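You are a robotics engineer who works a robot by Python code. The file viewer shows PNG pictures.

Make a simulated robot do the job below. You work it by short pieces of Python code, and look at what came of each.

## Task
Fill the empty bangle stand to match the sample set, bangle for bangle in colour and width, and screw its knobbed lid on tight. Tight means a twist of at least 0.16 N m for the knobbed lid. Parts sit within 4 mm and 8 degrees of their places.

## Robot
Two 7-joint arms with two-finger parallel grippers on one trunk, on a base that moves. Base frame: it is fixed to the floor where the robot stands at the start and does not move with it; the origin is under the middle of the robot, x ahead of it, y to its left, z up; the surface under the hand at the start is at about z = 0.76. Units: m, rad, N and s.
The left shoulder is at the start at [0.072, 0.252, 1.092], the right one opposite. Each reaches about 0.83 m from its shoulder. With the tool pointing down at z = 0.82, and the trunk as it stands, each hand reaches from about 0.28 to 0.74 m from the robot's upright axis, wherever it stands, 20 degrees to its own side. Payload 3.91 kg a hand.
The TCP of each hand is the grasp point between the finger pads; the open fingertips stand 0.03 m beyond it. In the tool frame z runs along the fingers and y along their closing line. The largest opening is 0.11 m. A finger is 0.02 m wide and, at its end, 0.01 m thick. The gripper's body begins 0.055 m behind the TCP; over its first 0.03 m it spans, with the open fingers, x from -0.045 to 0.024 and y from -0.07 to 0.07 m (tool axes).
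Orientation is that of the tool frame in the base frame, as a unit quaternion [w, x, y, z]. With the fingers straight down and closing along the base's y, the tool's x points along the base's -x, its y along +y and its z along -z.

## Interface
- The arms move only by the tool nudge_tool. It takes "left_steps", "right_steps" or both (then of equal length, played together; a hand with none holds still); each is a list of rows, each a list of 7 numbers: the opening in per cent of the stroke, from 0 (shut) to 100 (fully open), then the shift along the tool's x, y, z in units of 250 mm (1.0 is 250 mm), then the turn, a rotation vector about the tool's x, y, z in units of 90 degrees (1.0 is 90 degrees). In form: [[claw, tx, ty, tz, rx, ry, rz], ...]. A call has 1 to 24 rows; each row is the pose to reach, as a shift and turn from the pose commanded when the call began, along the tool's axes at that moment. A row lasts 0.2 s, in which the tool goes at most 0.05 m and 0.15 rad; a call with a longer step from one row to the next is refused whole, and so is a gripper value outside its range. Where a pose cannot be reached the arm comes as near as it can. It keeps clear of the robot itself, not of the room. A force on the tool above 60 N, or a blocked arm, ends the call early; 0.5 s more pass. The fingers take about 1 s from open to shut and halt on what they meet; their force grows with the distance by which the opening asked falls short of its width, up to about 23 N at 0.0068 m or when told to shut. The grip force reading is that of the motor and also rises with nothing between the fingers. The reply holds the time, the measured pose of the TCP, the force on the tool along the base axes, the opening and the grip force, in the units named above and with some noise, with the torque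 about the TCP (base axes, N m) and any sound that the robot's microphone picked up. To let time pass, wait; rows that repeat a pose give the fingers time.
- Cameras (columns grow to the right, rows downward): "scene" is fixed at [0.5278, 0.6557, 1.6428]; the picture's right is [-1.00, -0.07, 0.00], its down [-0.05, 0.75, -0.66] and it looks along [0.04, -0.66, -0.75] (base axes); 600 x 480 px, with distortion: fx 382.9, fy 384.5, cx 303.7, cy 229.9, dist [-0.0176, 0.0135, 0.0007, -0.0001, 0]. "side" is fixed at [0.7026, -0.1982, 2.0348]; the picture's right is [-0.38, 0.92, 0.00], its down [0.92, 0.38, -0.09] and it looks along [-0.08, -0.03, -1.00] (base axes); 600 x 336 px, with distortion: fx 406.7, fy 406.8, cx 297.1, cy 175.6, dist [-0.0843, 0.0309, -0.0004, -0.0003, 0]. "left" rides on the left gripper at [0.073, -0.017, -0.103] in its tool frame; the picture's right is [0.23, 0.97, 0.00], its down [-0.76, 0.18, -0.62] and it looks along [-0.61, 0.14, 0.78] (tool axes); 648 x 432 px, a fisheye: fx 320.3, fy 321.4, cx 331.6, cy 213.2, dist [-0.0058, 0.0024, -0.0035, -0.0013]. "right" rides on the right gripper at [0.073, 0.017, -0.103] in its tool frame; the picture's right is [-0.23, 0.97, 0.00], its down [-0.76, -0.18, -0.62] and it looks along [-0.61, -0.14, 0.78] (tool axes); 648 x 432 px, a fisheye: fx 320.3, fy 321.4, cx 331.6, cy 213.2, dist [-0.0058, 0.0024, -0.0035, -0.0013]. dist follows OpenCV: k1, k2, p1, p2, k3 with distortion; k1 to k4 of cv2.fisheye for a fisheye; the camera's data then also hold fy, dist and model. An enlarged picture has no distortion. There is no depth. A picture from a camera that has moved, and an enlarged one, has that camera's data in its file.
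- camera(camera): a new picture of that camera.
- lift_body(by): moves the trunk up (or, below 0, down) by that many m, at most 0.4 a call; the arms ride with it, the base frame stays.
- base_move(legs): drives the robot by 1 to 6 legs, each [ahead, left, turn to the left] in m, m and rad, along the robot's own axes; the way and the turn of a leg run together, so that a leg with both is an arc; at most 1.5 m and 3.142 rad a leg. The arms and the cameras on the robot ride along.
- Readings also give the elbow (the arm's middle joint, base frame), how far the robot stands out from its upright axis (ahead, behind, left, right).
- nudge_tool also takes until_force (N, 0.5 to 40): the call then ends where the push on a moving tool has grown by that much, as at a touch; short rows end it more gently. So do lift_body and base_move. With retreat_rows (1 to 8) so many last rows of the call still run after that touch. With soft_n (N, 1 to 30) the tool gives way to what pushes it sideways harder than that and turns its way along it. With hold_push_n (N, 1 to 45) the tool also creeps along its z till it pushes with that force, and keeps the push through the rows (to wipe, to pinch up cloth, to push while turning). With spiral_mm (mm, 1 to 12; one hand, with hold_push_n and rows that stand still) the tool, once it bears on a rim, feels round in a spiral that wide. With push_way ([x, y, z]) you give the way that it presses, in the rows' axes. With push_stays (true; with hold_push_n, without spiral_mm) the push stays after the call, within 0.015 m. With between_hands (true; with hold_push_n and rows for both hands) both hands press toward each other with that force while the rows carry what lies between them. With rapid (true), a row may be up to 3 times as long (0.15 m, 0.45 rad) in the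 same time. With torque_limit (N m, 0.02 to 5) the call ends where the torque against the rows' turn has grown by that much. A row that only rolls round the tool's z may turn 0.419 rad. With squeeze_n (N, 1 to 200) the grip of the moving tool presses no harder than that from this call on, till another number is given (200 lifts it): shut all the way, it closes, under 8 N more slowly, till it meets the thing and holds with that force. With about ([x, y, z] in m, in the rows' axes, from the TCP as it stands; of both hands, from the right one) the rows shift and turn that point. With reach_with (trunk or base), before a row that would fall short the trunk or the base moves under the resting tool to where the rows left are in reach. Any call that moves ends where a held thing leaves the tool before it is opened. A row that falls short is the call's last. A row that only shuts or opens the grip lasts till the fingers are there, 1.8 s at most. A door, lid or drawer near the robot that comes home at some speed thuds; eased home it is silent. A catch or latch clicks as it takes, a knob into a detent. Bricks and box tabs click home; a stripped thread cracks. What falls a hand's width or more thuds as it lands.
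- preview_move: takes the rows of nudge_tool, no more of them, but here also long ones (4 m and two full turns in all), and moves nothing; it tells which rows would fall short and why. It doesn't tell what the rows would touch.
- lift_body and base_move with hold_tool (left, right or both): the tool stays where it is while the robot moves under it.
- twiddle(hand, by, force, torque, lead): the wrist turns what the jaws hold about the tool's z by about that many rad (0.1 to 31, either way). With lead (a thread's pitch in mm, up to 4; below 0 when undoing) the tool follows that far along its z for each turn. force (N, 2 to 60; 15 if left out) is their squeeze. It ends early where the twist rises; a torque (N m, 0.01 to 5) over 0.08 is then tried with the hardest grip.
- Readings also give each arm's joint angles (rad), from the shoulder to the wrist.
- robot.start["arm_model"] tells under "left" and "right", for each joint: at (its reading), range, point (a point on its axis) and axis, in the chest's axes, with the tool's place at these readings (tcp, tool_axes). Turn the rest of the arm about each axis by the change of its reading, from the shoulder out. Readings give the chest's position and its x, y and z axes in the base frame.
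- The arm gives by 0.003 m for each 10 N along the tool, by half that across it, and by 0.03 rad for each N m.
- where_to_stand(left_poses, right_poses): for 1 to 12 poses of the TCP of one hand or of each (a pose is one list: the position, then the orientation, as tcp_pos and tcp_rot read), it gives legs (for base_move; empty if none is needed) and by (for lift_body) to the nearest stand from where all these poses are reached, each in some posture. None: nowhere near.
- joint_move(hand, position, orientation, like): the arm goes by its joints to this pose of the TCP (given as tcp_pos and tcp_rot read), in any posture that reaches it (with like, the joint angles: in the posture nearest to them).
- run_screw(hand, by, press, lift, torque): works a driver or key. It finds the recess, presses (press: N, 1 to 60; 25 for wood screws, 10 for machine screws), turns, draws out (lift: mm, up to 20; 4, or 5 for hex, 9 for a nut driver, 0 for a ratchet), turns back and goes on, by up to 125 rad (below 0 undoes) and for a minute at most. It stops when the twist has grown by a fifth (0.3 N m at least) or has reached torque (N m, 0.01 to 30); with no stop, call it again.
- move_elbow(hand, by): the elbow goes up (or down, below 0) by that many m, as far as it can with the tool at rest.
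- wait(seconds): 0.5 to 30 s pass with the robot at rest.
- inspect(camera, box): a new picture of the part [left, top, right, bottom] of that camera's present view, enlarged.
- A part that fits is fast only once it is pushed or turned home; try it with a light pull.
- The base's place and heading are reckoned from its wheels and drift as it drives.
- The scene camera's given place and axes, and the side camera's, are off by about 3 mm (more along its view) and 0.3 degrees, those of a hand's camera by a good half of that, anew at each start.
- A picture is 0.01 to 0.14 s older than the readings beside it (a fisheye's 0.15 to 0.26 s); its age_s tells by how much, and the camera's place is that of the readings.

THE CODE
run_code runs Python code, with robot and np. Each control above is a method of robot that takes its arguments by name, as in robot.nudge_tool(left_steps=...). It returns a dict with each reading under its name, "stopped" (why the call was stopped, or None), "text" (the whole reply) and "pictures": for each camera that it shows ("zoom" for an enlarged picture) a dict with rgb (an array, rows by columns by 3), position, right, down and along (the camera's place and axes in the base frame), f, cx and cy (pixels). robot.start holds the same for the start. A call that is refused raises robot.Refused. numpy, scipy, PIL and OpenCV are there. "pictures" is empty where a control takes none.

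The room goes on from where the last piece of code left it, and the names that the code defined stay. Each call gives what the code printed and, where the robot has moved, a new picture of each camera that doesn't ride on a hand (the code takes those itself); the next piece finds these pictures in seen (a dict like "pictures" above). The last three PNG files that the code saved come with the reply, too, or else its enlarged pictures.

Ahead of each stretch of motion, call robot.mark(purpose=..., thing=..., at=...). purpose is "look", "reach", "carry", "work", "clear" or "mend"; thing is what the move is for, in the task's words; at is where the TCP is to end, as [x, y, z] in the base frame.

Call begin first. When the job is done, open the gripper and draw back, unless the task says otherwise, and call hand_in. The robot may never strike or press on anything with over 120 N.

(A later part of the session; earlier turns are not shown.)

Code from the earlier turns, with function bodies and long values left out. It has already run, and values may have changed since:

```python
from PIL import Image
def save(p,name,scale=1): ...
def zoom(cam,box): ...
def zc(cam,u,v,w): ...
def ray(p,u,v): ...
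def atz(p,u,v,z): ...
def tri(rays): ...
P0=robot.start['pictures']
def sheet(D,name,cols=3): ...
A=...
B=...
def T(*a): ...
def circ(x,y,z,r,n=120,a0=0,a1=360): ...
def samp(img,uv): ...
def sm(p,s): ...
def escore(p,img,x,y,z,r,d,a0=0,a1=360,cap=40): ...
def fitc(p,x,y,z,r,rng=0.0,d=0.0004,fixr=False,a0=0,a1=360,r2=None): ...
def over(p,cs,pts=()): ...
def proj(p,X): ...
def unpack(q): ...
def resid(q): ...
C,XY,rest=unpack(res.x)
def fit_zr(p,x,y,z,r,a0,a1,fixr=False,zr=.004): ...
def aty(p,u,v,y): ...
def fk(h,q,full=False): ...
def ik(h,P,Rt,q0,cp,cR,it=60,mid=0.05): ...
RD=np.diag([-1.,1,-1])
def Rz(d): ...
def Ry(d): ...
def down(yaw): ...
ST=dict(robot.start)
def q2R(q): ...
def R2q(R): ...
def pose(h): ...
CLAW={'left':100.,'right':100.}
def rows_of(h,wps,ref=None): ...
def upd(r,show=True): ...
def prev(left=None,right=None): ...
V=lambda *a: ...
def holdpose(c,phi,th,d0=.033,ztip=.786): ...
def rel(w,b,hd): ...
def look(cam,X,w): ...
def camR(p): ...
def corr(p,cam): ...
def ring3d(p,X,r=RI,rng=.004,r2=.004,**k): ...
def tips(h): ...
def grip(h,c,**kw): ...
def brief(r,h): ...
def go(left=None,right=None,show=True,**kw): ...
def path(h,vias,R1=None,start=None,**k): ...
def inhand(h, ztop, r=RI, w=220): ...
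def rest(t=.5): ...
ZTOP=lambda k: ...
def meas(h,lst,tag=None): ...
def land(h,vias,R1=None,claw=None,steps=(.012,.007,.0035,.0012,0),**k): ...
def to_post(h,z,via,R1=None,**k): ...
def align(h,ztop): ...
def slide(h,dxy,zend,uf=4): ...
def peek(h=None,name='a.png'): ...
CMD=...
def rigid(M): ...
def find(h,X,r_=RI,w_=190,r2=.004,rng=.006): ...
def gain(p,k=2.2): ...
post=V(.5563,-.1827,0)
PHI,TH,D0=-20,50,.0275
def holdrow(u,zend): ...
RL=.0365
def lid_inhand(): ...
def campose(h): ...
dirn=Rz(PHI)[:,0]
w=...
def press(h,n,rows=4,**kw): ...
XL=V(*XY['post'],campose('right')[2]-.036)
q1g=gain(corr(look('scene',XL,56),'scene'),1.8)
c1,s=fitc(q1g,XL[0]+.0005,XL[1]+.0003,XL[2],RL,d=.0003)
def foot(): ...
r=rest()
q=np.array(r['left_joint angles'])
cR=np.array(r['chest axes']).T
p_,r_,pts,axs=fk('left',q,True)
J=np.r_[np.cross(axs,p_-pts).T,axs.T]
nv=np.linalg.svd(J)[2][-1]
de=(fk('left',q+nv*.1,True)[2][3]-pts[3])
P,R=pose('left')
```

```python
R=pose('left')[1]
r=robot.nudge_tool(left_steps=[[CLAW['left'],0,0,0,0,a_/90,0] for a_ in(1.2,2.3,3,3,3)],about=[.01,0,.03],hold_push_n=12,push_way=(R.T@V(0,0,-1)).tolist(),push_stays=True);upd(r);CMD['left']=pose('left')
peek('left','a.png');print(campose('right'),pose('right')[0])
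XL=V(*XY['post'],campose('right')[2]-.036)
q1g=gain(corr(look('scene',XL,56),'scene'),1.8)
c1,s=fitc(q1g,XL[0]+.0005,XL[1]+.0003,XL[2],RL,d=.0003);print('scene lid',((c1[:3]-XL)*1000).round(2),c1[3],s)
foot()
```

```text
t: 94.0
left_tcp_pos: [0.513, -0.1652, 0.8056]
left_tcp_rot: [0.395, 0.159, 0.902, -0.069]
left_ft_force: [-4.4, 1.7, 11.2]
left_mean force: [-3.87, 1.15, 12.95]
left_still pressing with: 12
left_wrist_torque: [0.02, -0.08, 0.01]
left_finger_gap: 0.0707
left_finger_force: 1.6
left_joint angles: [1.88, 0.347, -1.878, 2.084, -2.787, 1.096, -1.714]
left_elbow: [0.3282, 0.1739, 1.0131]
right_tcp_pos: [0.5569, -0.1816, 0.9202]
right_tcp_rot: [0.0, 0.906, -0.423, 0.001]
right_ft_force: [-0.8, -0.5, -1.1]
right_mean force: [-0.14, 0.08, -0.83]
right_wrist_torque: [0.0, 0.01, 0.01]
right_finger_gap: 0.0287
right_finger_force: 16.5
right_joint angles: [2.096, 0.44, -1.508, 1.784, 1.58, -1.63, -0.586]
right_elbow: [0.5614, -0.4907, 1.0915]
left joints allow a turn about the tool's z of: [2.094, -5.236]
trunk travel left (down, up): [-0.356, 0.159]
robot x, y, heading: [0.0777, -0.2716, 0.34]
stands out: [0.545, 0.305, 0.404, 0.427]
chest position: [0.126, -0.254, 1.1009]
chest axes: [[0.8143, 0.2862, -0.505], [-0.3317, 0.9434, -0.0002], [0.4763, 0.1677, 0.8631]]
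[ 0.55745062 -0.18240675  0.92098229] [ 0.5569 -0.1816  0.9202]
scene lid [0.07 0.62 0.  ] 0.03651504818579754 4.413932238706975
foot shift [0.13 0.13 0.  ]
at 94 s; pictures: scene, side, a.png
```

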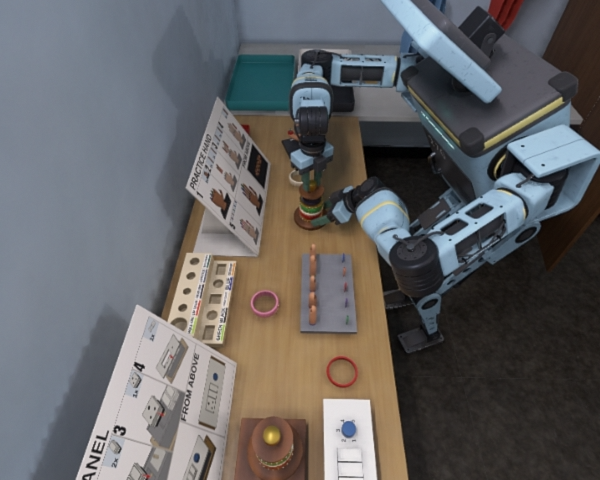

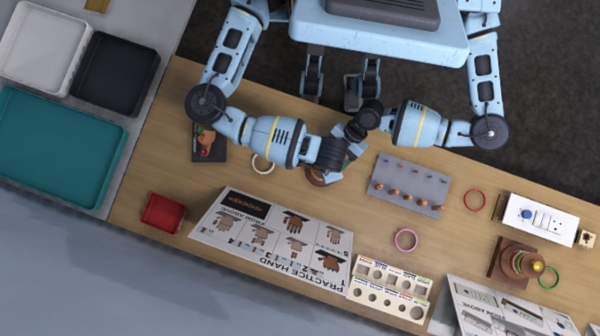

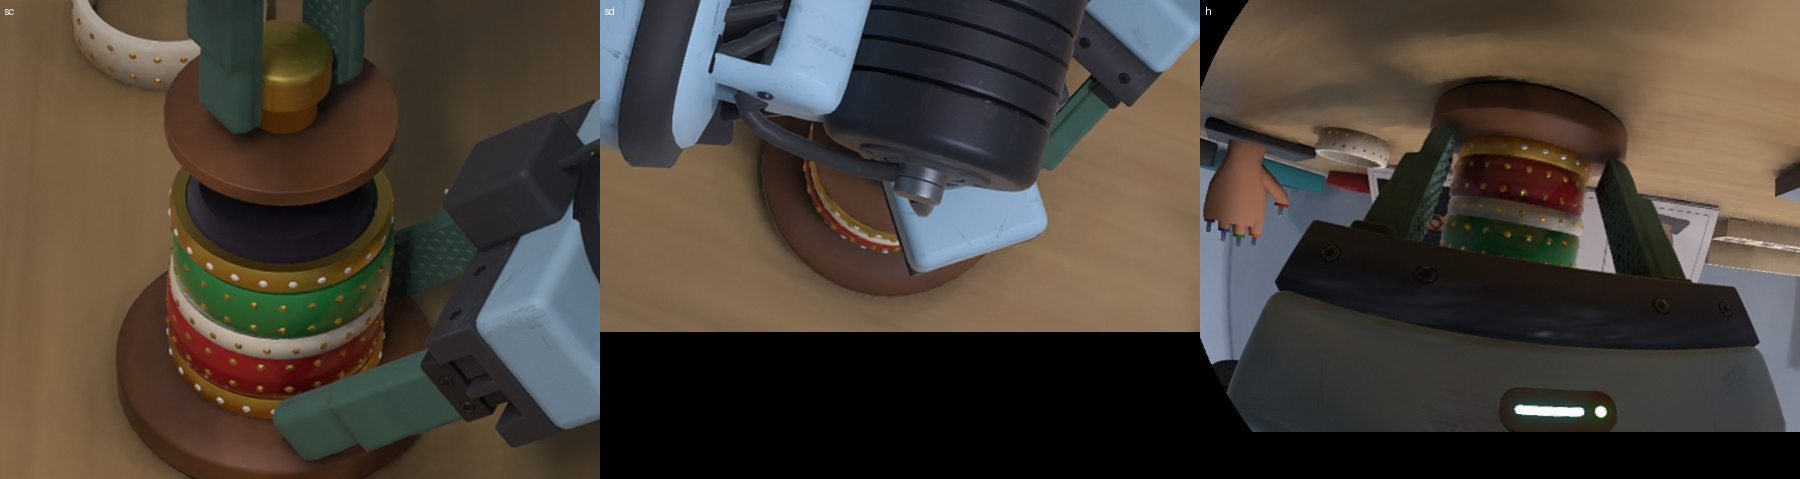

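```python
robot.mark(purpose='carry',thing='knobbed lid',at=[post[0],post[1],.899])
P,R=CMD['right']
dz=np.cumsum([.003,.003,.002,.0015]+[.0012]*15)
r=go(right=[(P-[0,0,d_],R,0) for d_ in dz],until_force=3)
def lidcheck(name='a.png',zc_=None):
    cp_=campose('right');XL=V(*XY['post'],zc_ or cp_[2]-.0362)
    q1g=gain(corr(look('scene',XL,50),'scene'),1.6)
    c1,s=fitc(q1g,*XL,RL,d=.0003,rng=.0016);print('tcp by cam',cp_.round(4),'lid top z',XL[2].round(4),'scene lid',((c1[:3]-XL)*1000).round(2),round(c1[3],4),round(s,1));foot()
    sheet({'sc':over(q1g,[c1]),'all':gain(look('scene',V(*XY['post'],.82),64),1.3),'h':robot.camera(camera='right')['pictures']['right']},name)
lidcheck();brief(r,'left')
```

```text
96.1 stopped in row 8 (right hand): the force on the tool changed by as much as was asked; the commanded pose now lies on the row's line, as far along as the tool got right [0.5561, -0.1842, 0.9091] [0.0, 0.906, -0.423, 0.001] F [0.0, -0.4, -0.6] T [0.02, 0.03, -0.01] gap 0.0287 16.9 ["right joints allow a turn about the tool's z of: [3.491, -2.269]", "stopped in row 8 (right hand): the force on the tool changed by as much as was asked; the commanded pose now lies on the row's line, as far along as the tool got"]
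   err mm [-1.  -0.5 15.6] deg [-0.05 -0.1  -0.05]
tcp by cam [ 0.5573 -0.1835  0.9103] lid top z 0.8741 scene lid [ 0.29 -0.53  0.  ] 0.0368 5.0
foot shift [0.14 0.1  0.  ]
96.1 stopped in row 8 (right hand): the force on the tool changed by as much as was asked; the commanded pose now lies on the row's line, as far along as the tool got left [0.513, -0.1652, 0.8056] [0.395, 0.159, 0.902, -0.069] F [-4.8, 0.4, 12.1] T [0.06, -0.07, 0.07] gap 0.0707 1.1 ["right joints allow a turn about the tool's z of: [3.491, -2.269]", "stopped in row 8 (right hand): the force on the tool changed by as much as was asked; the commanded pose now lies on the row's line, as far along as the tool got"]
at 96 s; pictures: scene, side, a.png
```

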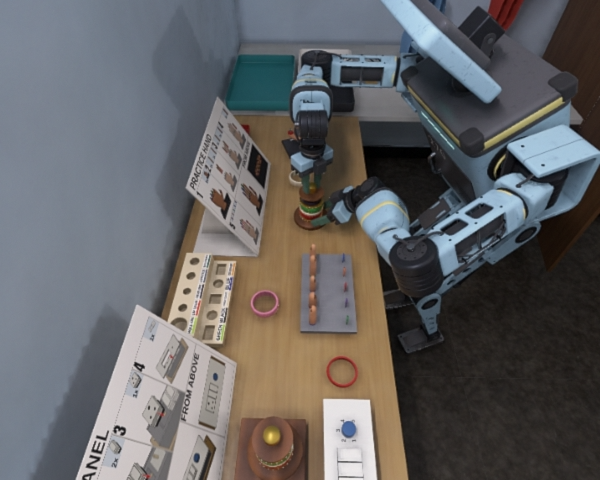

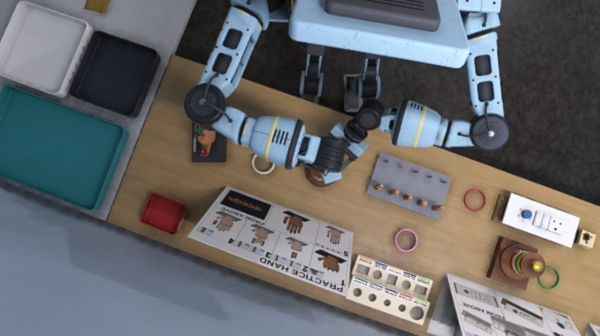

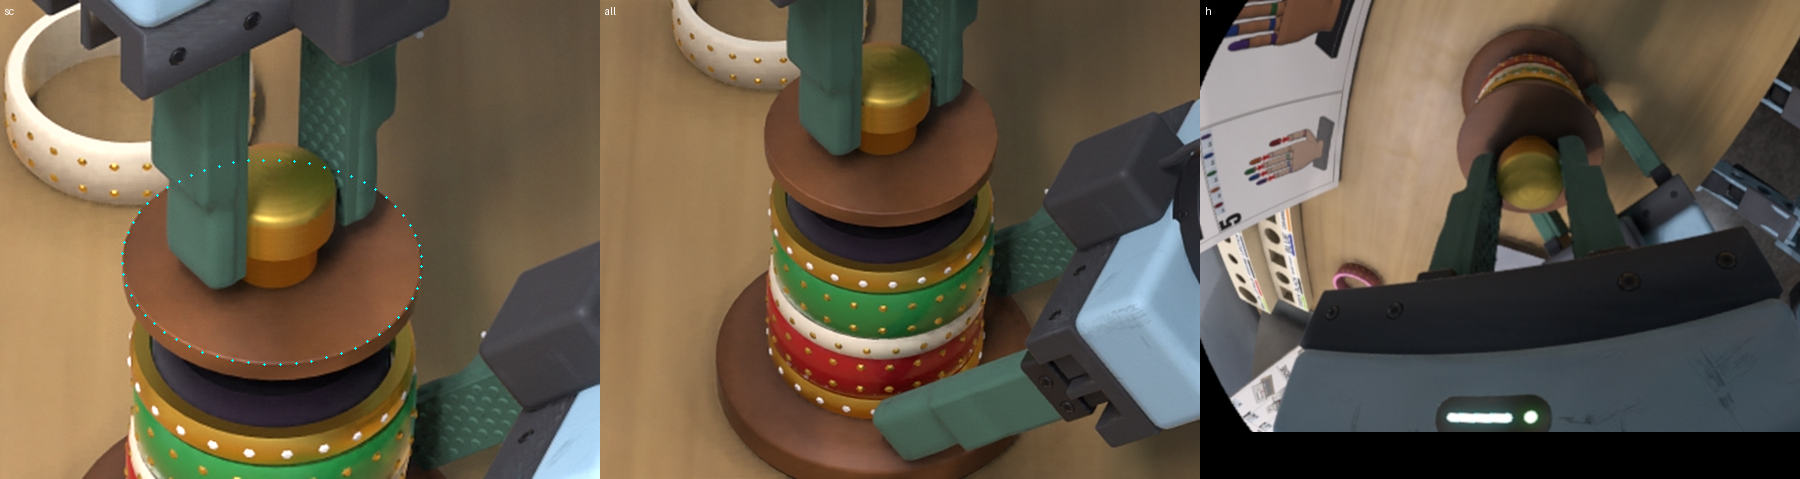

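```python
r=rest();brief(r,'right');print(r['right_mean force'])
def lid_hand(name='b.png',a0=None):
    Pc=campose('right');R=pose('right')[1]
    yaw=np.degrees(np.arctan2(R[1,0],R[0,0]))
    z=gain(corr(look('right',Pc+R@V(0,0,.06),250),'right'),1.6)
    X=Pc+R@V(0,0,.0362)
    c,s=fitc(z,*X,.0366,rng=.0024,d=.0003)
    cb,sb=fitc(z,post[0],post[1],.7748,.0536,d=.0004,a0=yaw-95,a1=yaw+95,fixr=True,rng=.0016)
    print('lid',(c*1000).round(2),'in tool',(R.T@(c[:3]-Pc)*1000).round(2),'foot',(cb*1000).round(2),'lid-foot',((c-cb)[:2]*1000).round(2))
    XL=V(*XY['post'],Pc[2]-.0362);q2=gain(corr(look('side',XL+[.01,-.02,0],36),'side'),1.6)
    sheet({'h':over(z,[c,cb]),'sd':over(q2,[(XL[0],XL[1],XL[2]-.005,.0369)])},name,2)
lid_hand();lidcheck()
Image.open('b.png').resize((1800,972),Image.LANCZOS).save('b.png')
```

```text
96.6 None right [0.5561, -0.184, 0.9092] [0.0, 0.906, -0.423, 0.001] F [0.5, 0.1, -1.3] T [0.02, -0.01, -0.03] gap 0.0287 17.2 []
[0.08, -0.06, -0.68]
lid [ 557.92 -184.09  874.08   36.55] in tool [ 0.89 -0.05 36.2 ] foot [ 557.52 -181.92  774.8    53.6 ] lid-foot [ 0.4  -2.17]
tcp by cam [ 0.5573 -0.1834  0.9103] lid top z 0.8741 scene lid [ 0.23 -0.42  0.  ] 0.0368 5.0
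foot shift [0.15 0.12 0.  ]
at 97 s; pictures: scene, side, a.png, b.png
```

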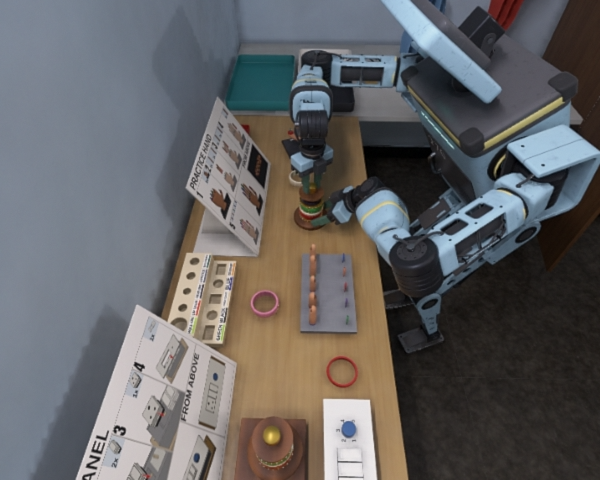

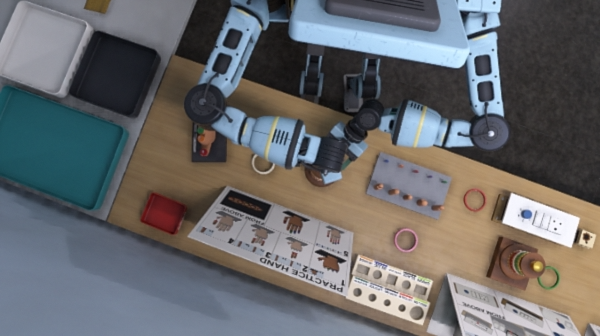

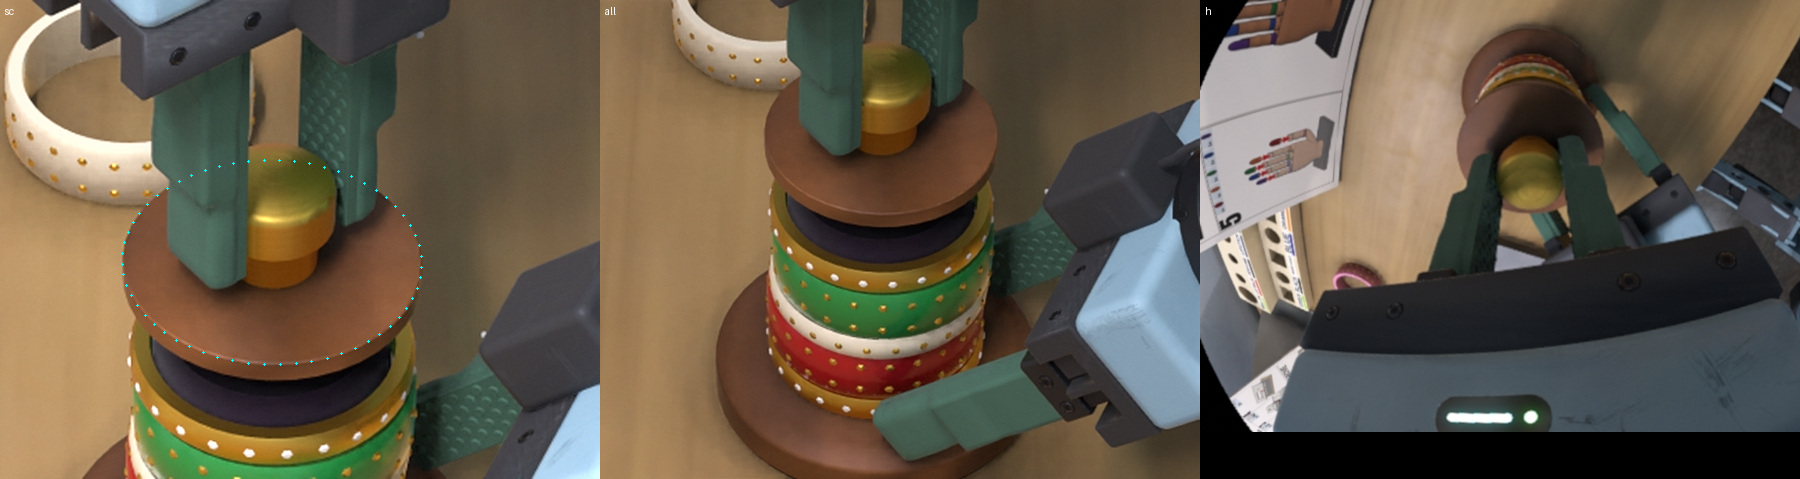

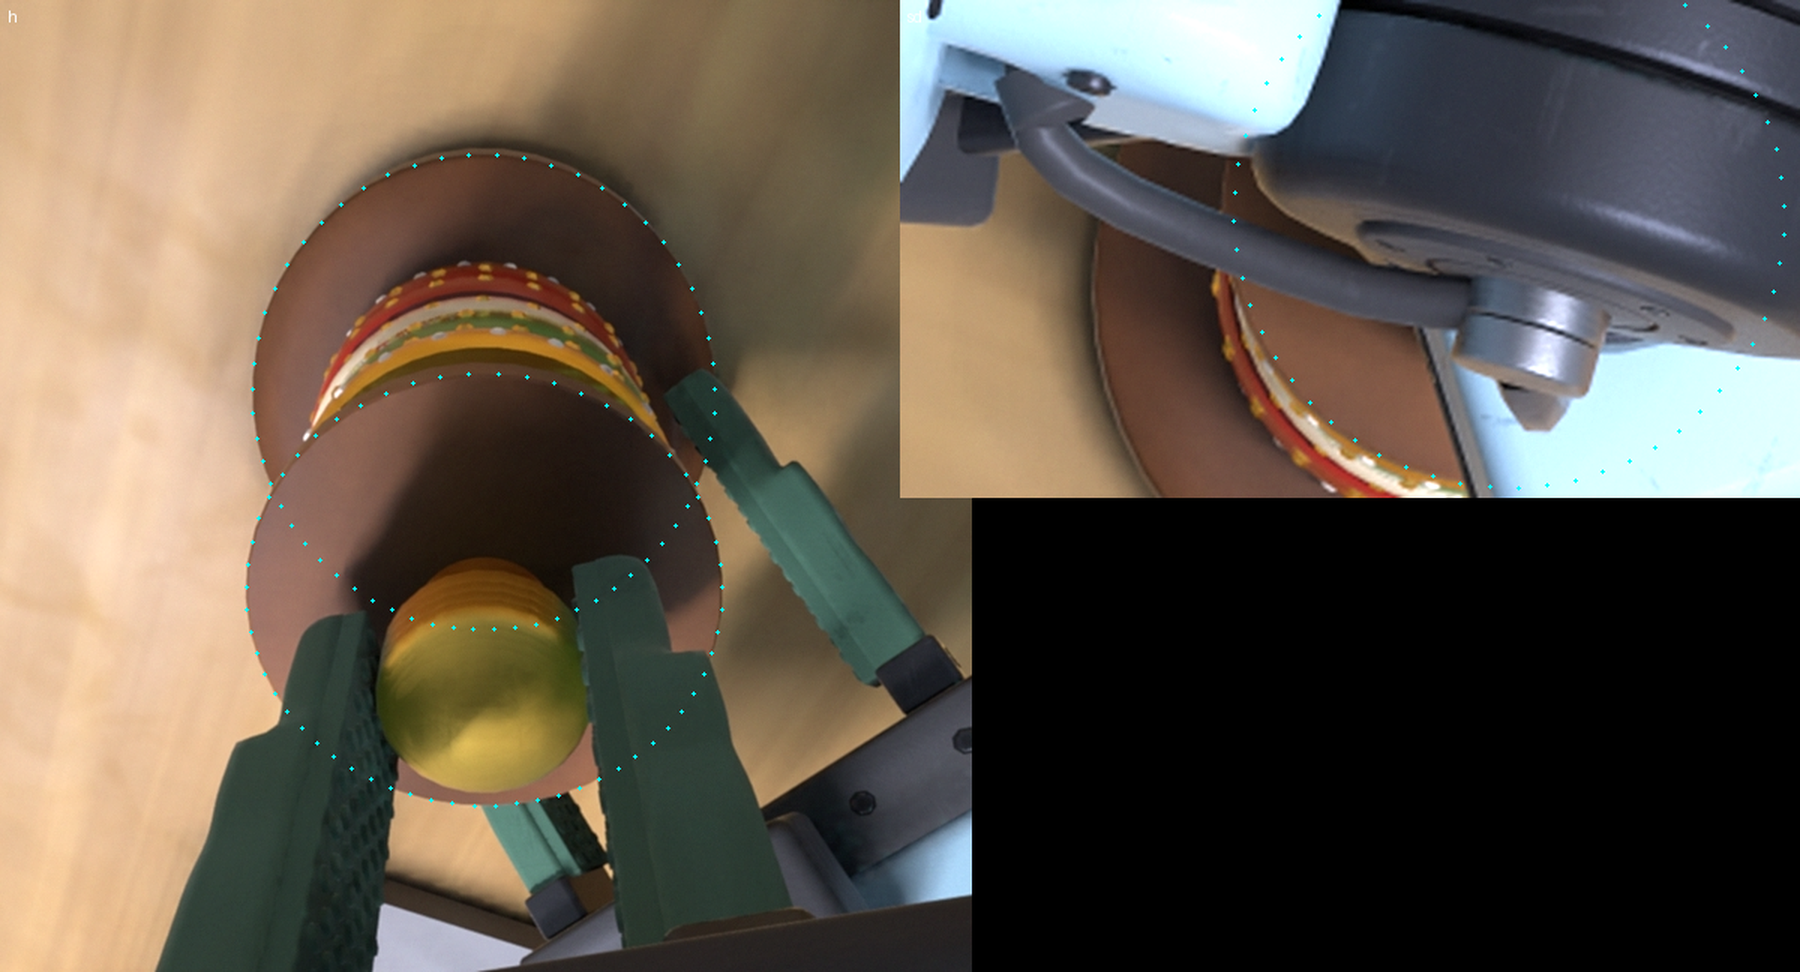

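```python
P,R=CMD['right'];dl=V(-.0003,.0018,0)
w=[(P+dl*.7+[0,0,.0003],R,0),(P+dl+[0,0,.0003],R,0)]+[(P+dl-[0,0,d_],R,0) for d_ in np.cumsum([.0004,.0008]+[.0012]*12)]
r=go(right=w,until_force=3.5)
r=rest();brief(r,'right');print(r['right_mean force'])
lid_hand();lidcheck()
Image.open('b.png').resize((1800,972),Image.LANCZOS).save('b.png')
```

```text
99.6 stopped in row 12 (right hand): the force on the tool changed by as much as was asked; the commanded pose now lies on the row's line, as far along as the tool got right [0.5561, -0.1826, 0.9002] [0.0, 0.906, -0.423, 0.001] F [-0.4, -0.5, -0.8] T [0.01, 0.0, -0.02] gap 0.0287 16.7 ["right joints allow a turn about the tool's z of: [3.491, -2.269]", "stopped in row 12 (right hand): the force on the tool changed by as much as was asked; the commanded pose now lies on the row's line, as far along as the tool got"]
   err mm [ 0.3 -0.2  6.7] deg [0. 0. 0.]
100.1 None right [0.5561, -0.1826, 0.9002] [-0.001, 0.906, -0.423, 0.0] F [-1.0, -0.3, -2.2] T [0.02, -0.03, -0.01] gap 0.0287 16.6 []
[-0.94, -0.15, -1.19]
lid [ 556.91 -182.21  864.09   36.45] in tool [ 1.29  0.4  36.2 ] foot [ 556.6  -181.76  774.8    53.6 ] lid-foot [ 0.3  -0.45]
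tcp by cam [ 0.5564 -0.181   0.9003] lid top z 0.8641 scene lid [0.16 1.36 0.  ] 0.0368 5.3
foot shift [0.17 0.04 0.  ]
at 100 s; pictures: scene, side, a.png, b.png
```

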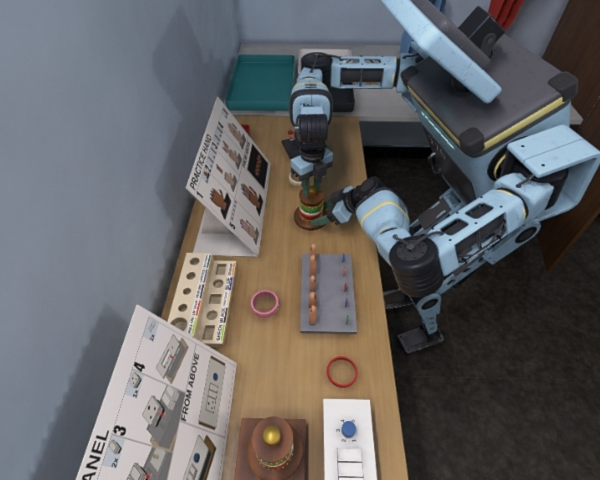

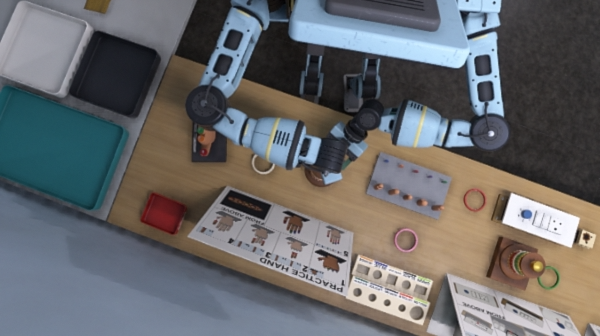

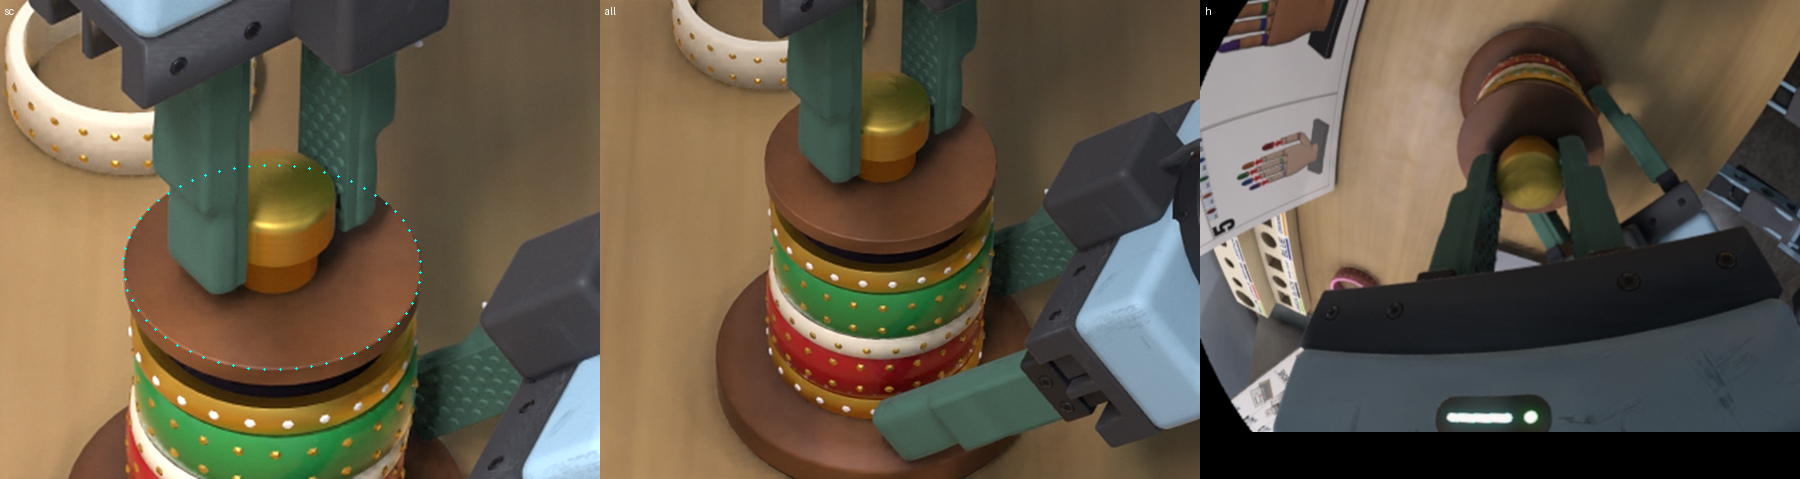

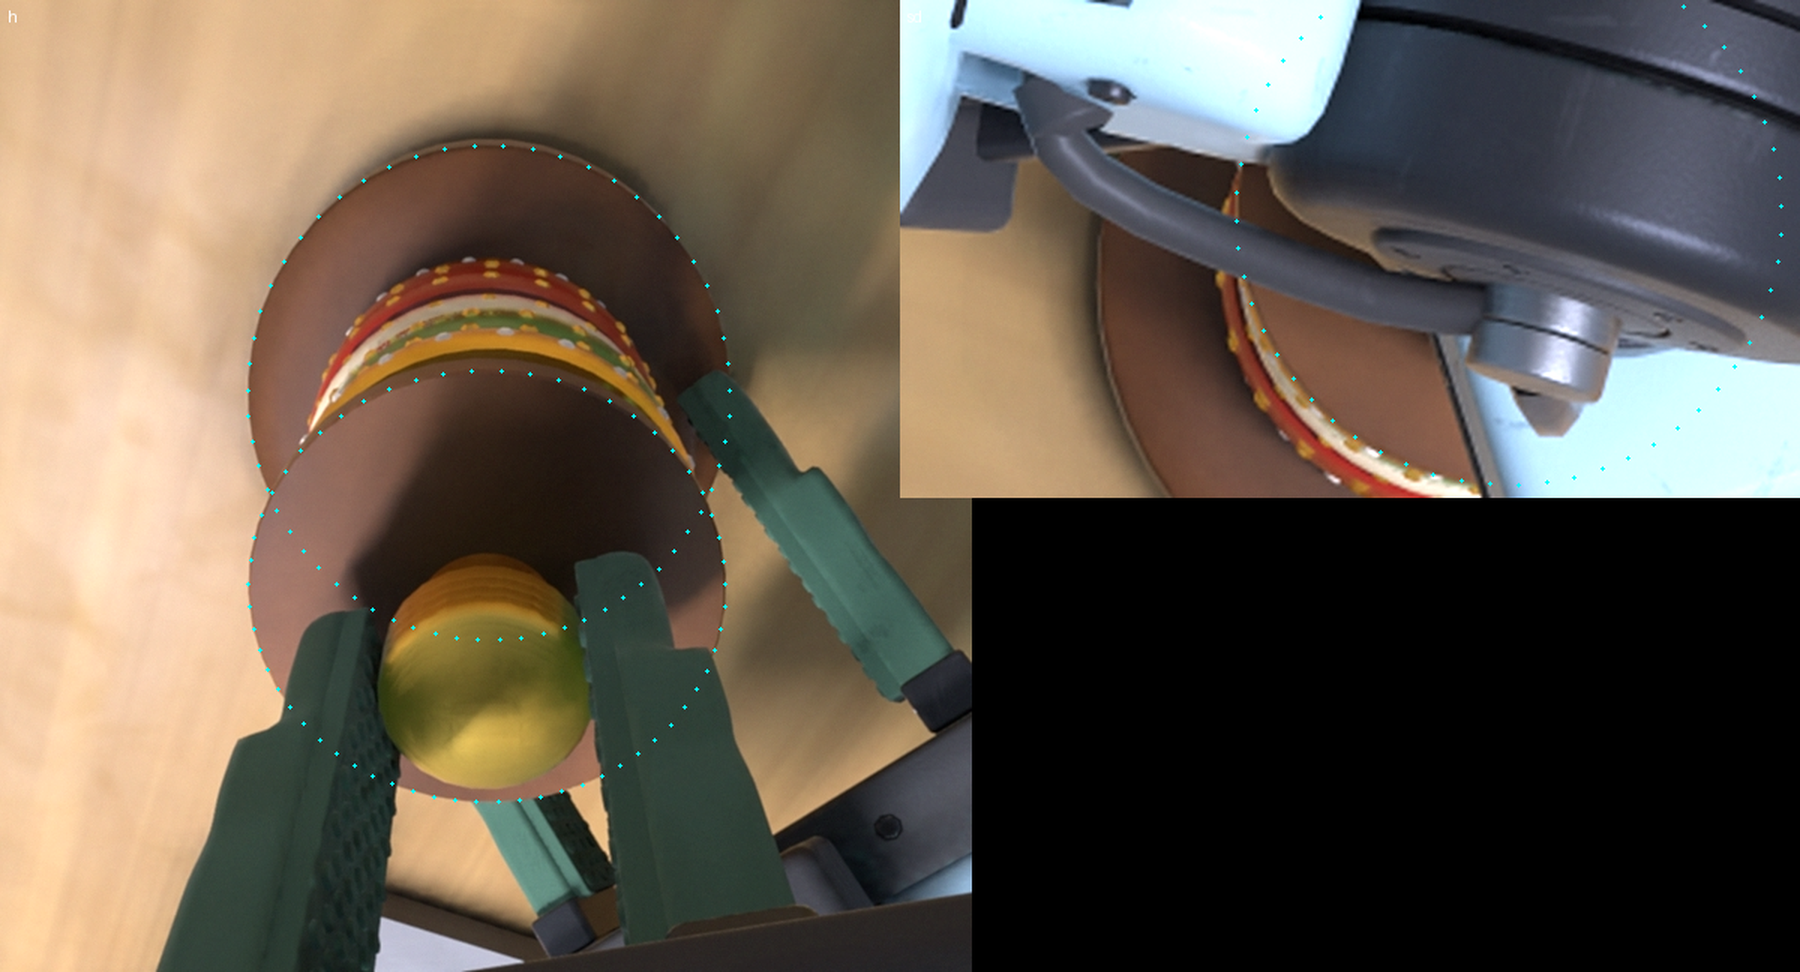

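```python
robot.mark(purpose='work',thing='knobbed lid',at=[post[0],post[1],.896])
ang=np.cumsum([.05,.15]+[.25]*12+[.12])
r=robot.nudge_tool(right_steps=[[0,0,0,0,0,0,float(a_/(np.pi/2))] for a_ in ang],hold_push_n=5,torque_limit=.13,squeeze_n=14);upd(r);CMD['right']=pose('right')
r=rest();brief(r,'right');print(r['right_mean force'],r['left_mean force'])
lidcheck(zc_=.8628)
```

```text
t: 103.5
left_tcp_pos: [0.5131, -0.1652, 0.8055]
left_tcp_rot: [0.395, 0.159, 0.902, -0.069]
left_ft_force: [-3.6, 1.9, 11.7]
left_still pressing with: 12
left_wrist_torque: [0.01, -0.11, 0.0]
left_finger_gap: 0.0707
left_finger_force: 2.2
left_joint angles: [1.88, 0.347, -1.878, 2.082, -2.787, 1.094, -1.714]
left_elbow: [0.3257, 0.1755, 1.0114]
right_tcp_pos: [0.5573, -0.18, 0.8999]
right_tcp_rot: [0.002, 0.501, 0.865, 0.002]
right_ft_force: [-0.9, 2.2, 3.5]
right_wrist_torque: [0.06, 0.0, 0.01]
right_finger_gap: 0.0289
right_finger_force: 14.4
right_joint angles: [1.937, 0.426, -1.377, 1.787, 1.447, -1.723, 2.726]
right_elbow: [0.56, -0.486, 1.0477]
right joints allow a turn about the tool's z of: [0.349, -5.585]
trunk travel left (down, up): [-0.355, 0.159]
robot x, y, heading: [0.0777, -0.2716, 0.34]
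stands out: [0.543, 0.306, 0.404, 0.427]
chest position: [0.1258, -0.2539, 1.1007]
chest axes: [[0.8144, 0.286, -0.505], [-0.3316, 0.9434, -0.0004], [0.4763, 0.1678, 0.8631]]
104.0 None right [0.5573, -0.18, 0.8999] [0.002, 0.502, 0.865, 0.002] F [-1.4, 1.6, 2.9] T [0.04, 0.02, 0.02] gap 0.0289 13.8 []
[-0.43, 1.96, 3.48] [-3.37, 1.15, 11.08]
tcp by cam [ 0.5565 -0.1815  0.8986] lid top z 0.8628 scene lid [0.24 0.68 0.  ] 0.0368 5.1
foot shift [0.24 0.02 0.  ]
at 104 s; pictures: scene, side, a.png
```

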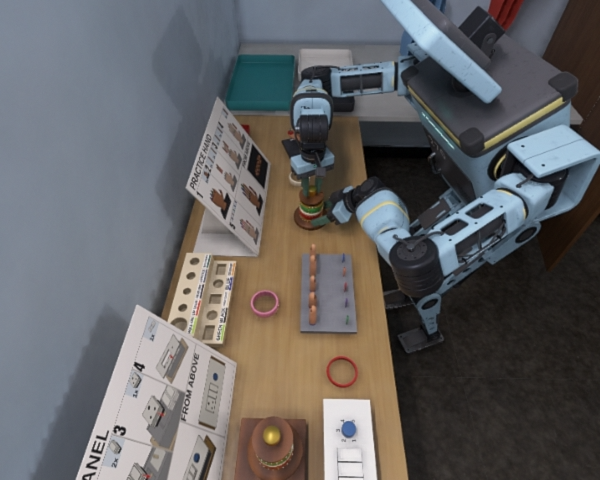

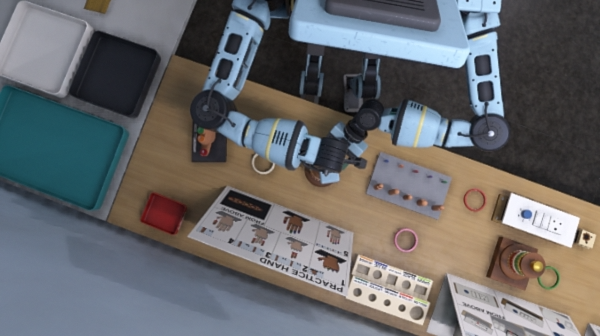

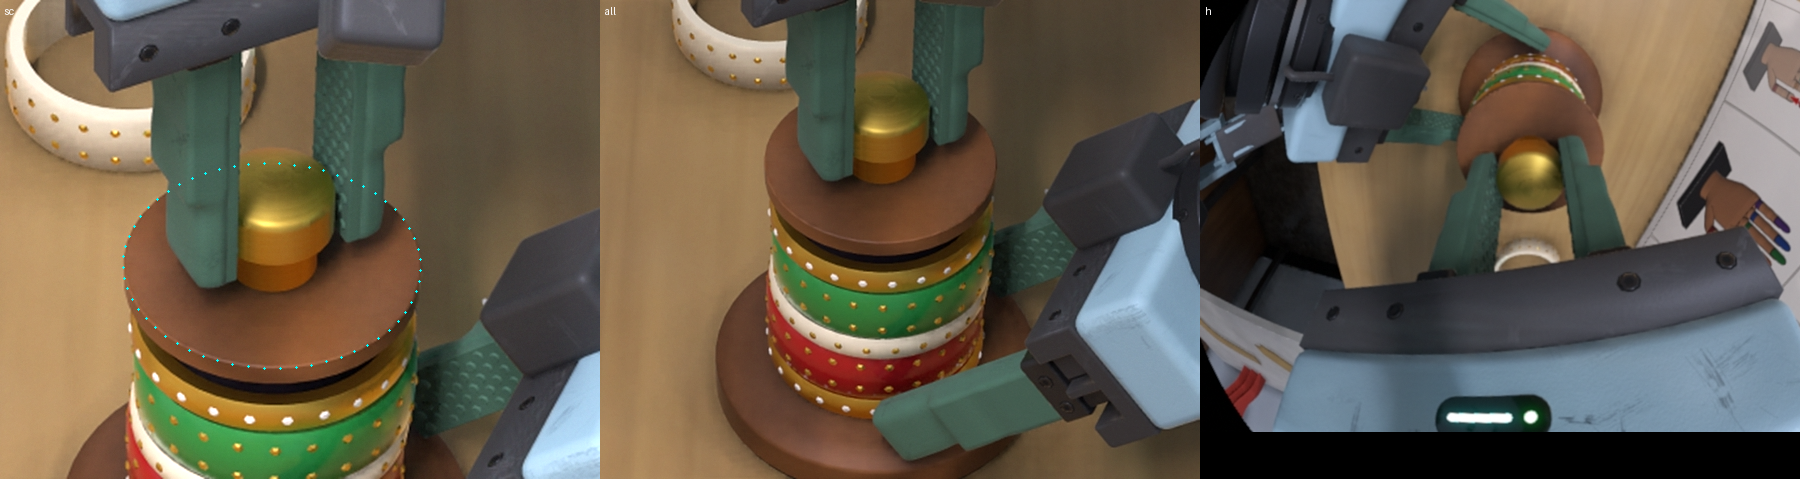

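```python
r=robot.twiddle(hand='right',by=19,force=14,torque=.24,lead=1.25);upd(r);CMD['right']=pose('right')
lidcheck(zc_=.8594)
```

```text
t: 146.5
left_tcp_pos: [0.5134, -0.1652, 0.8055]
left_tcp_rot: [0.395, 0.159, 0.902, -0.069]
left_ft_force: [-2.5, 1.3, 12.1]
left_mean force: [-3.0, 1.25, 11.64]
left_still pressing with: 12
left_wrist_torque: [0.03, -0.09, -0.02]
left_finger_gap: 0.0708
left_finger_force: 1.4
left_joint angles: [1.88, 0.347, -1.878, 2.082, -2.787, 1.094, -1.716]
left_elbow: [0.3238, 0.1793, 1.0132]
right_tcp_pos: [0.5557, -0.1812, 0.897]
right_tcp_rot: [0.002, 0.298, 0.954, -0.003]
right_ft_force: [-0.2, 0.1, -0.3]
right_mean force: [-0.46, 0.11, -0.28]
right_wrist_torque: [0.0, 0.02, -0.01]
right_finger_gap: 0.0445
right_finger_force: 0.0
right_joint angles: [1.663, 0.33, -1.042, 1.782, 1.211, -2.004, 2.204]
right_elbow: [0.5382, -0.4632, 0.9691]
trunk travel left (down, up): [-0.355, 0.159]
robot x, y, heading: [0.0777, -0.2716, 0.34]
stands out: [0.543, 0.305, 0.404, 0.405]
chest position: [0.1261, -0.254, 1.1007]
chest axes: [[0.8142, 0.2862, -0.5052], [-0.3317, 0.9434, -0.0002], [0.4765, 0.1677, 0.863]]
fingers rolled: 15.254
strokes: 7
stopped: the twist at the wrist rose to the torque asked for
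tcp by cam [ 0.5563 -0.1824  0.8964] lid top z 0.8594 scene lid [0.6  0.21 0.  ] 0.0368 4.8
foot shift [ 0.6  -0.14  0.  ]
at 146 s; pictures: scene, side, a.png
```

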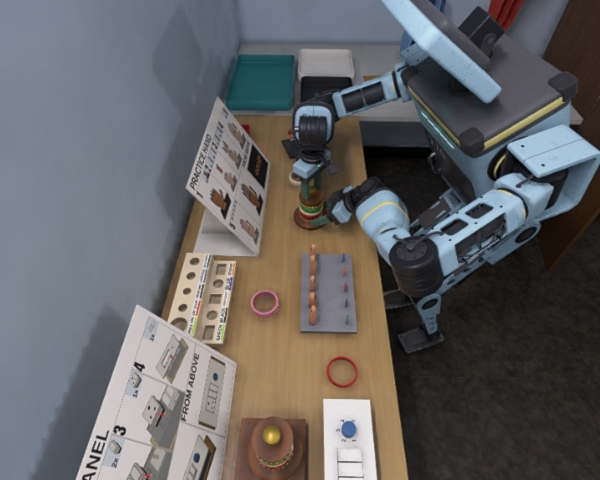

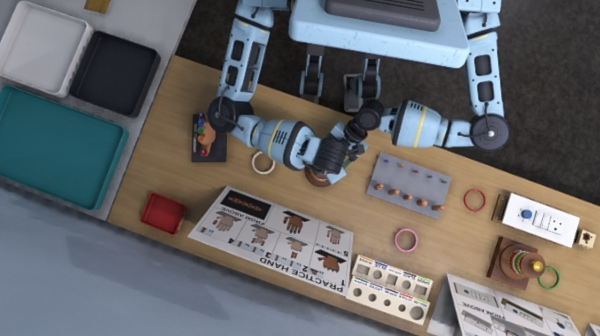

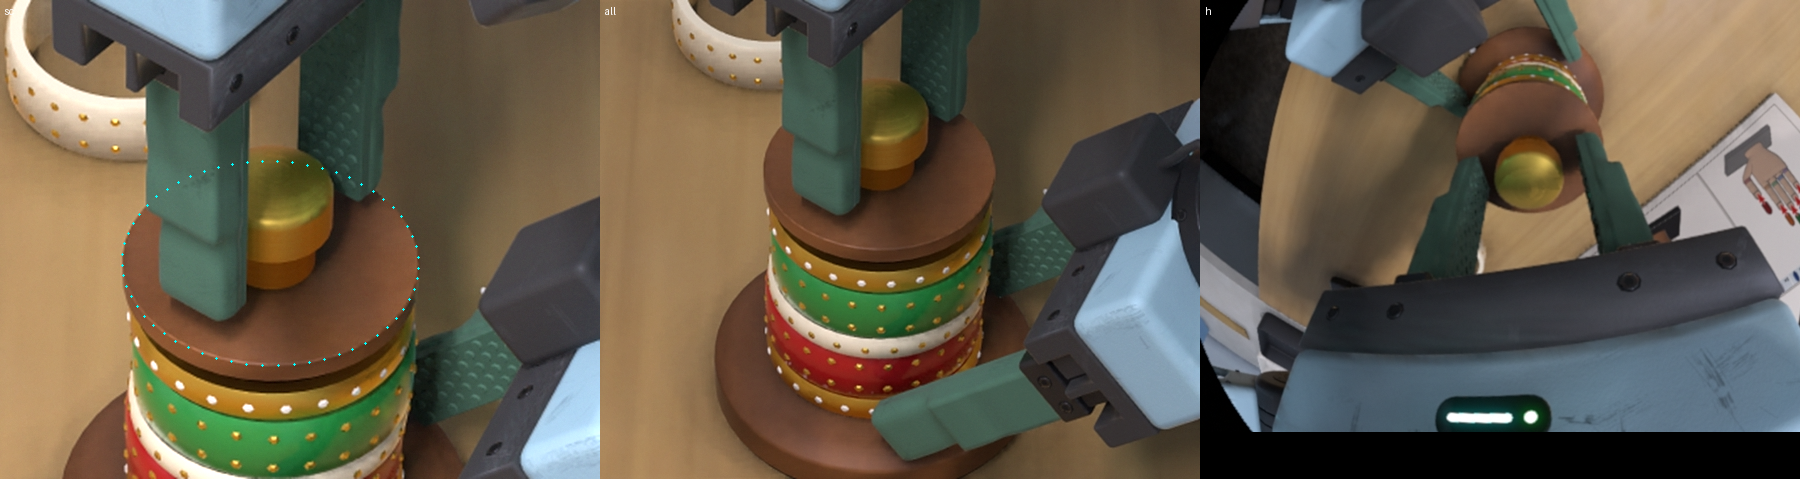

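```python
CMD={h:pose(h) for h in('left','right')};CLAW['right']=40.5
Pr,Rr=CMD['right'];Pl,Rl=CMD['left']
er=V(.515,-.265,1.03);el=V(.43,-.04,.95)
wr=path('right',[Pr+[0,0,.05],Pr+[0,0,.12],er],down(-20),claw=60,n=11,rot=(.3,1))
wl=path('left',[Pl+[0,0,.012],Pl-dirn*.06+[0,0,.05],el],Rz(-10)@Ry(-25)@RD,claw=80,n=11,rot=(.3,1),cl=(.1,.6))
print([p.round(3).tolist() for p,_,_ in wl[:4]])
prev(left=wl,right=wr)
cp=np.array(ST['chest position']);cR=np.array(ST['chest axes']).T;q=ST['right_joint angles']
for p,R_,_ in wr[1::3]:
    q,e,elb,mg=ik('right',p,R_,q,cp,cR,mid=.01);print(q.round(2),round(e,4),elb.round(3))
sheet({'before':B['sc_hand'],'now':zc('scene',300,135,80)},'a.png',2)
```

```text
[[0.513, -0.165, 0.81], [0.505, -0.162, 0.821], [0.488, -0.156, 0.835], [0.471, -0.144, 0.851]]
every row is in reach
--
[ 1.81  0.37 -1.17  1.78  1.35 -1.91  2.26] 0.0 [ 0.55  -0.474  1.01 ]
[ 2.02  0.38 -1.23  1.75  1.55 -1.9   2.24] 0.0 [ 0.56  -0.473  1.076]
[ 2.15  0.54 -1.25  1.93  1.74 -1.88  2.18] 0.0 [ 0.557 -0.524  1.116]
[ 2.23  0.64 -1.3   2.04  1.82 -1.83  2.13] 0.0 [ 0.549 -0.559  1.134]
at 146 s; pictures: scene, side, a.png
```

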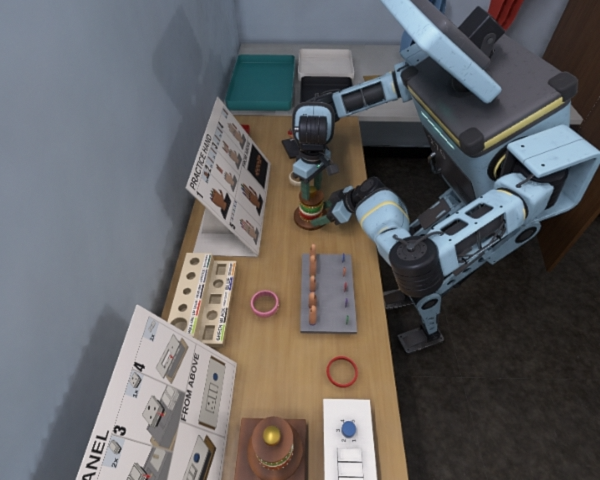

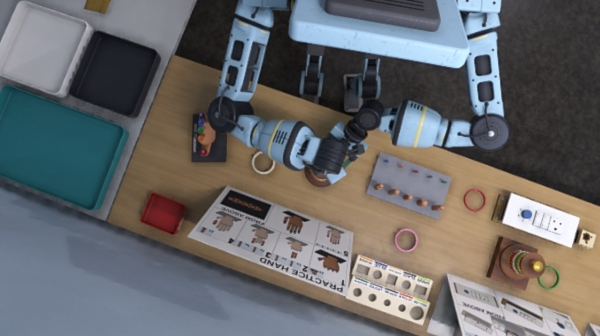

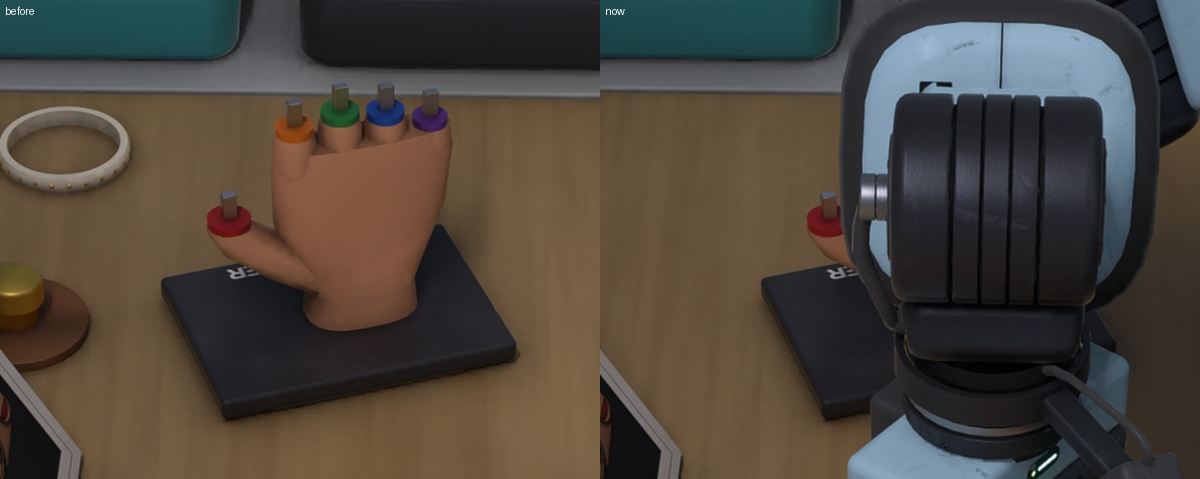

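```python
wl=path('left',[Pl+[0,0,.022],Pl-dirn*.06+[0,0,.055],el],Rz(-10)@Ry(-25)@RD,claw=80,n=11,rot=(.3,1),cl=(.1,.6))
robot.mark(purpose='clear',thing='knobbed lid and bangle stand',at=er.tolist())
r=go(left=wl,right=wr);r=rest();print(r['text'])
XL=V(*XY['post'],.8594);q1g=gain(corr(look('scene',XL,50),'scene'),1.5);q2g=gain(corr(look('side',XL,60),'side'),1.5)
c1,_=fitc(q1g,*XL,RL,d=.0003,rng=.0016);c2,_=fitc(q2g,*XL,RL,d=.0003,rng=.0016)
print(c1*1000,c2*1000);foot()
sheet({'made':gain(look('scene',V(*XY['post'],.825),64),1.3),'made(left cam)':look('left',V(post[0],post[1],.825),200),'sample':A['L_sample']},'a.png')
now=robot.camera(camera='side')['pictures']['side']
im=Image.new('RGB',(600,672));im.paste(Image.fromarray(P0['side']['rgb']),(0,0));im.paste(Image.fromarray(now['rgb']),(0,336));im.resize((1200,1344),Image.LANCZOS).save('b.png')
```

```text
149.0 None left [0.4318, -0.0422, 0.9455] [0.211, 0.084, 0.974, -0.017] F [1.2, -0.4, 0.5] T [-0.01, -0.01, 0.01] gap 0.0873 0.0 ["left joints allow a turn about the tool's z of: [1.047, -5.236]", "right joints allow a turn about the tool's z of: [0.873, -5.061]"]
   err mm [ 1.8 -2.2 -4.5] deg [0.23 0.53 0.17]
149.0 None right [0.5161, -0.2658, 1.0273] [-0.002, 0.171, 0.985, 0.002] F [-0.4, 0.3, -0.2] T [0.01, 0.0, -0.04] gap 0.0657 0.2 ["left joints allow a turn about the tool's z of: [1.047, -5.236]", "right joints allow a turn about the tool's z of: [0.873, -5.061]"]
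   err mm [ 1.1 -0.8 -2.7] deg [0.27 0.19 0.3 ]
t: 149.5
left_tcp_pos: [0.4319, -0.0421, 0.9454]
left_tcp_rot: [0.211, 0.084, 0.974, -0.017]
left_ft_force: [0.1, -0.1, 0.0]
left_mean force: [0.16, -0.24, 0.53]
left_wrist_torque: [-0.02, -0.01, 0.01]
left_finger_gap: 0.0873
left_finger_force: 0.1
left_joint angles: [2.292, 0.709, -1.672, 2.374, -1.85, 1.319, -1.93]
left_elbow: [0.2456, 0.2621, 1.1424]
right_tcp_pos: [0.5164, -0.2655, 1.0273]
right_tcp_rot: [-0.002, 0.171, 0.985, 0.002]
right_ft_force: [0.3, 0.2, 0.6]
right_mean force: [-0.06, 0.03, -0.11]
right_wrist_torque: [0.01, 0.01, 0.0]
right_finger_gap: 0.0657
right_finger_force: 0.0
right_joint angles: [2.271, 0.663, -1.367, 2.047, 1.84, -1.775, 2.108]
right_elbow: [0.5458, -0.5687, 1.1445]
trunk travel left (down, up): [-0.355, 0.159]
robot x, y, heading: [0.0777, -0.2716, 0.34]
stands out: [0.473, 0.304, 0.511, 0.502]
chest position: [0.1275, -0.2546, 1.1035]
chest axes: [[0.815, 0.2865, -0.5037], [-0.3317, 0.9434, 0.0], [0.4752, 0.167, 0.8639]]
[ 554.93973577 -175.26925419  859.4          36.93403002] [ 555.43921919 -175.41006158  859.4          36.95402928]
foot shift [ 0.59 -0.11  0.  ]
at 150 s; pictures: scene, side, a.png, b.png
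```

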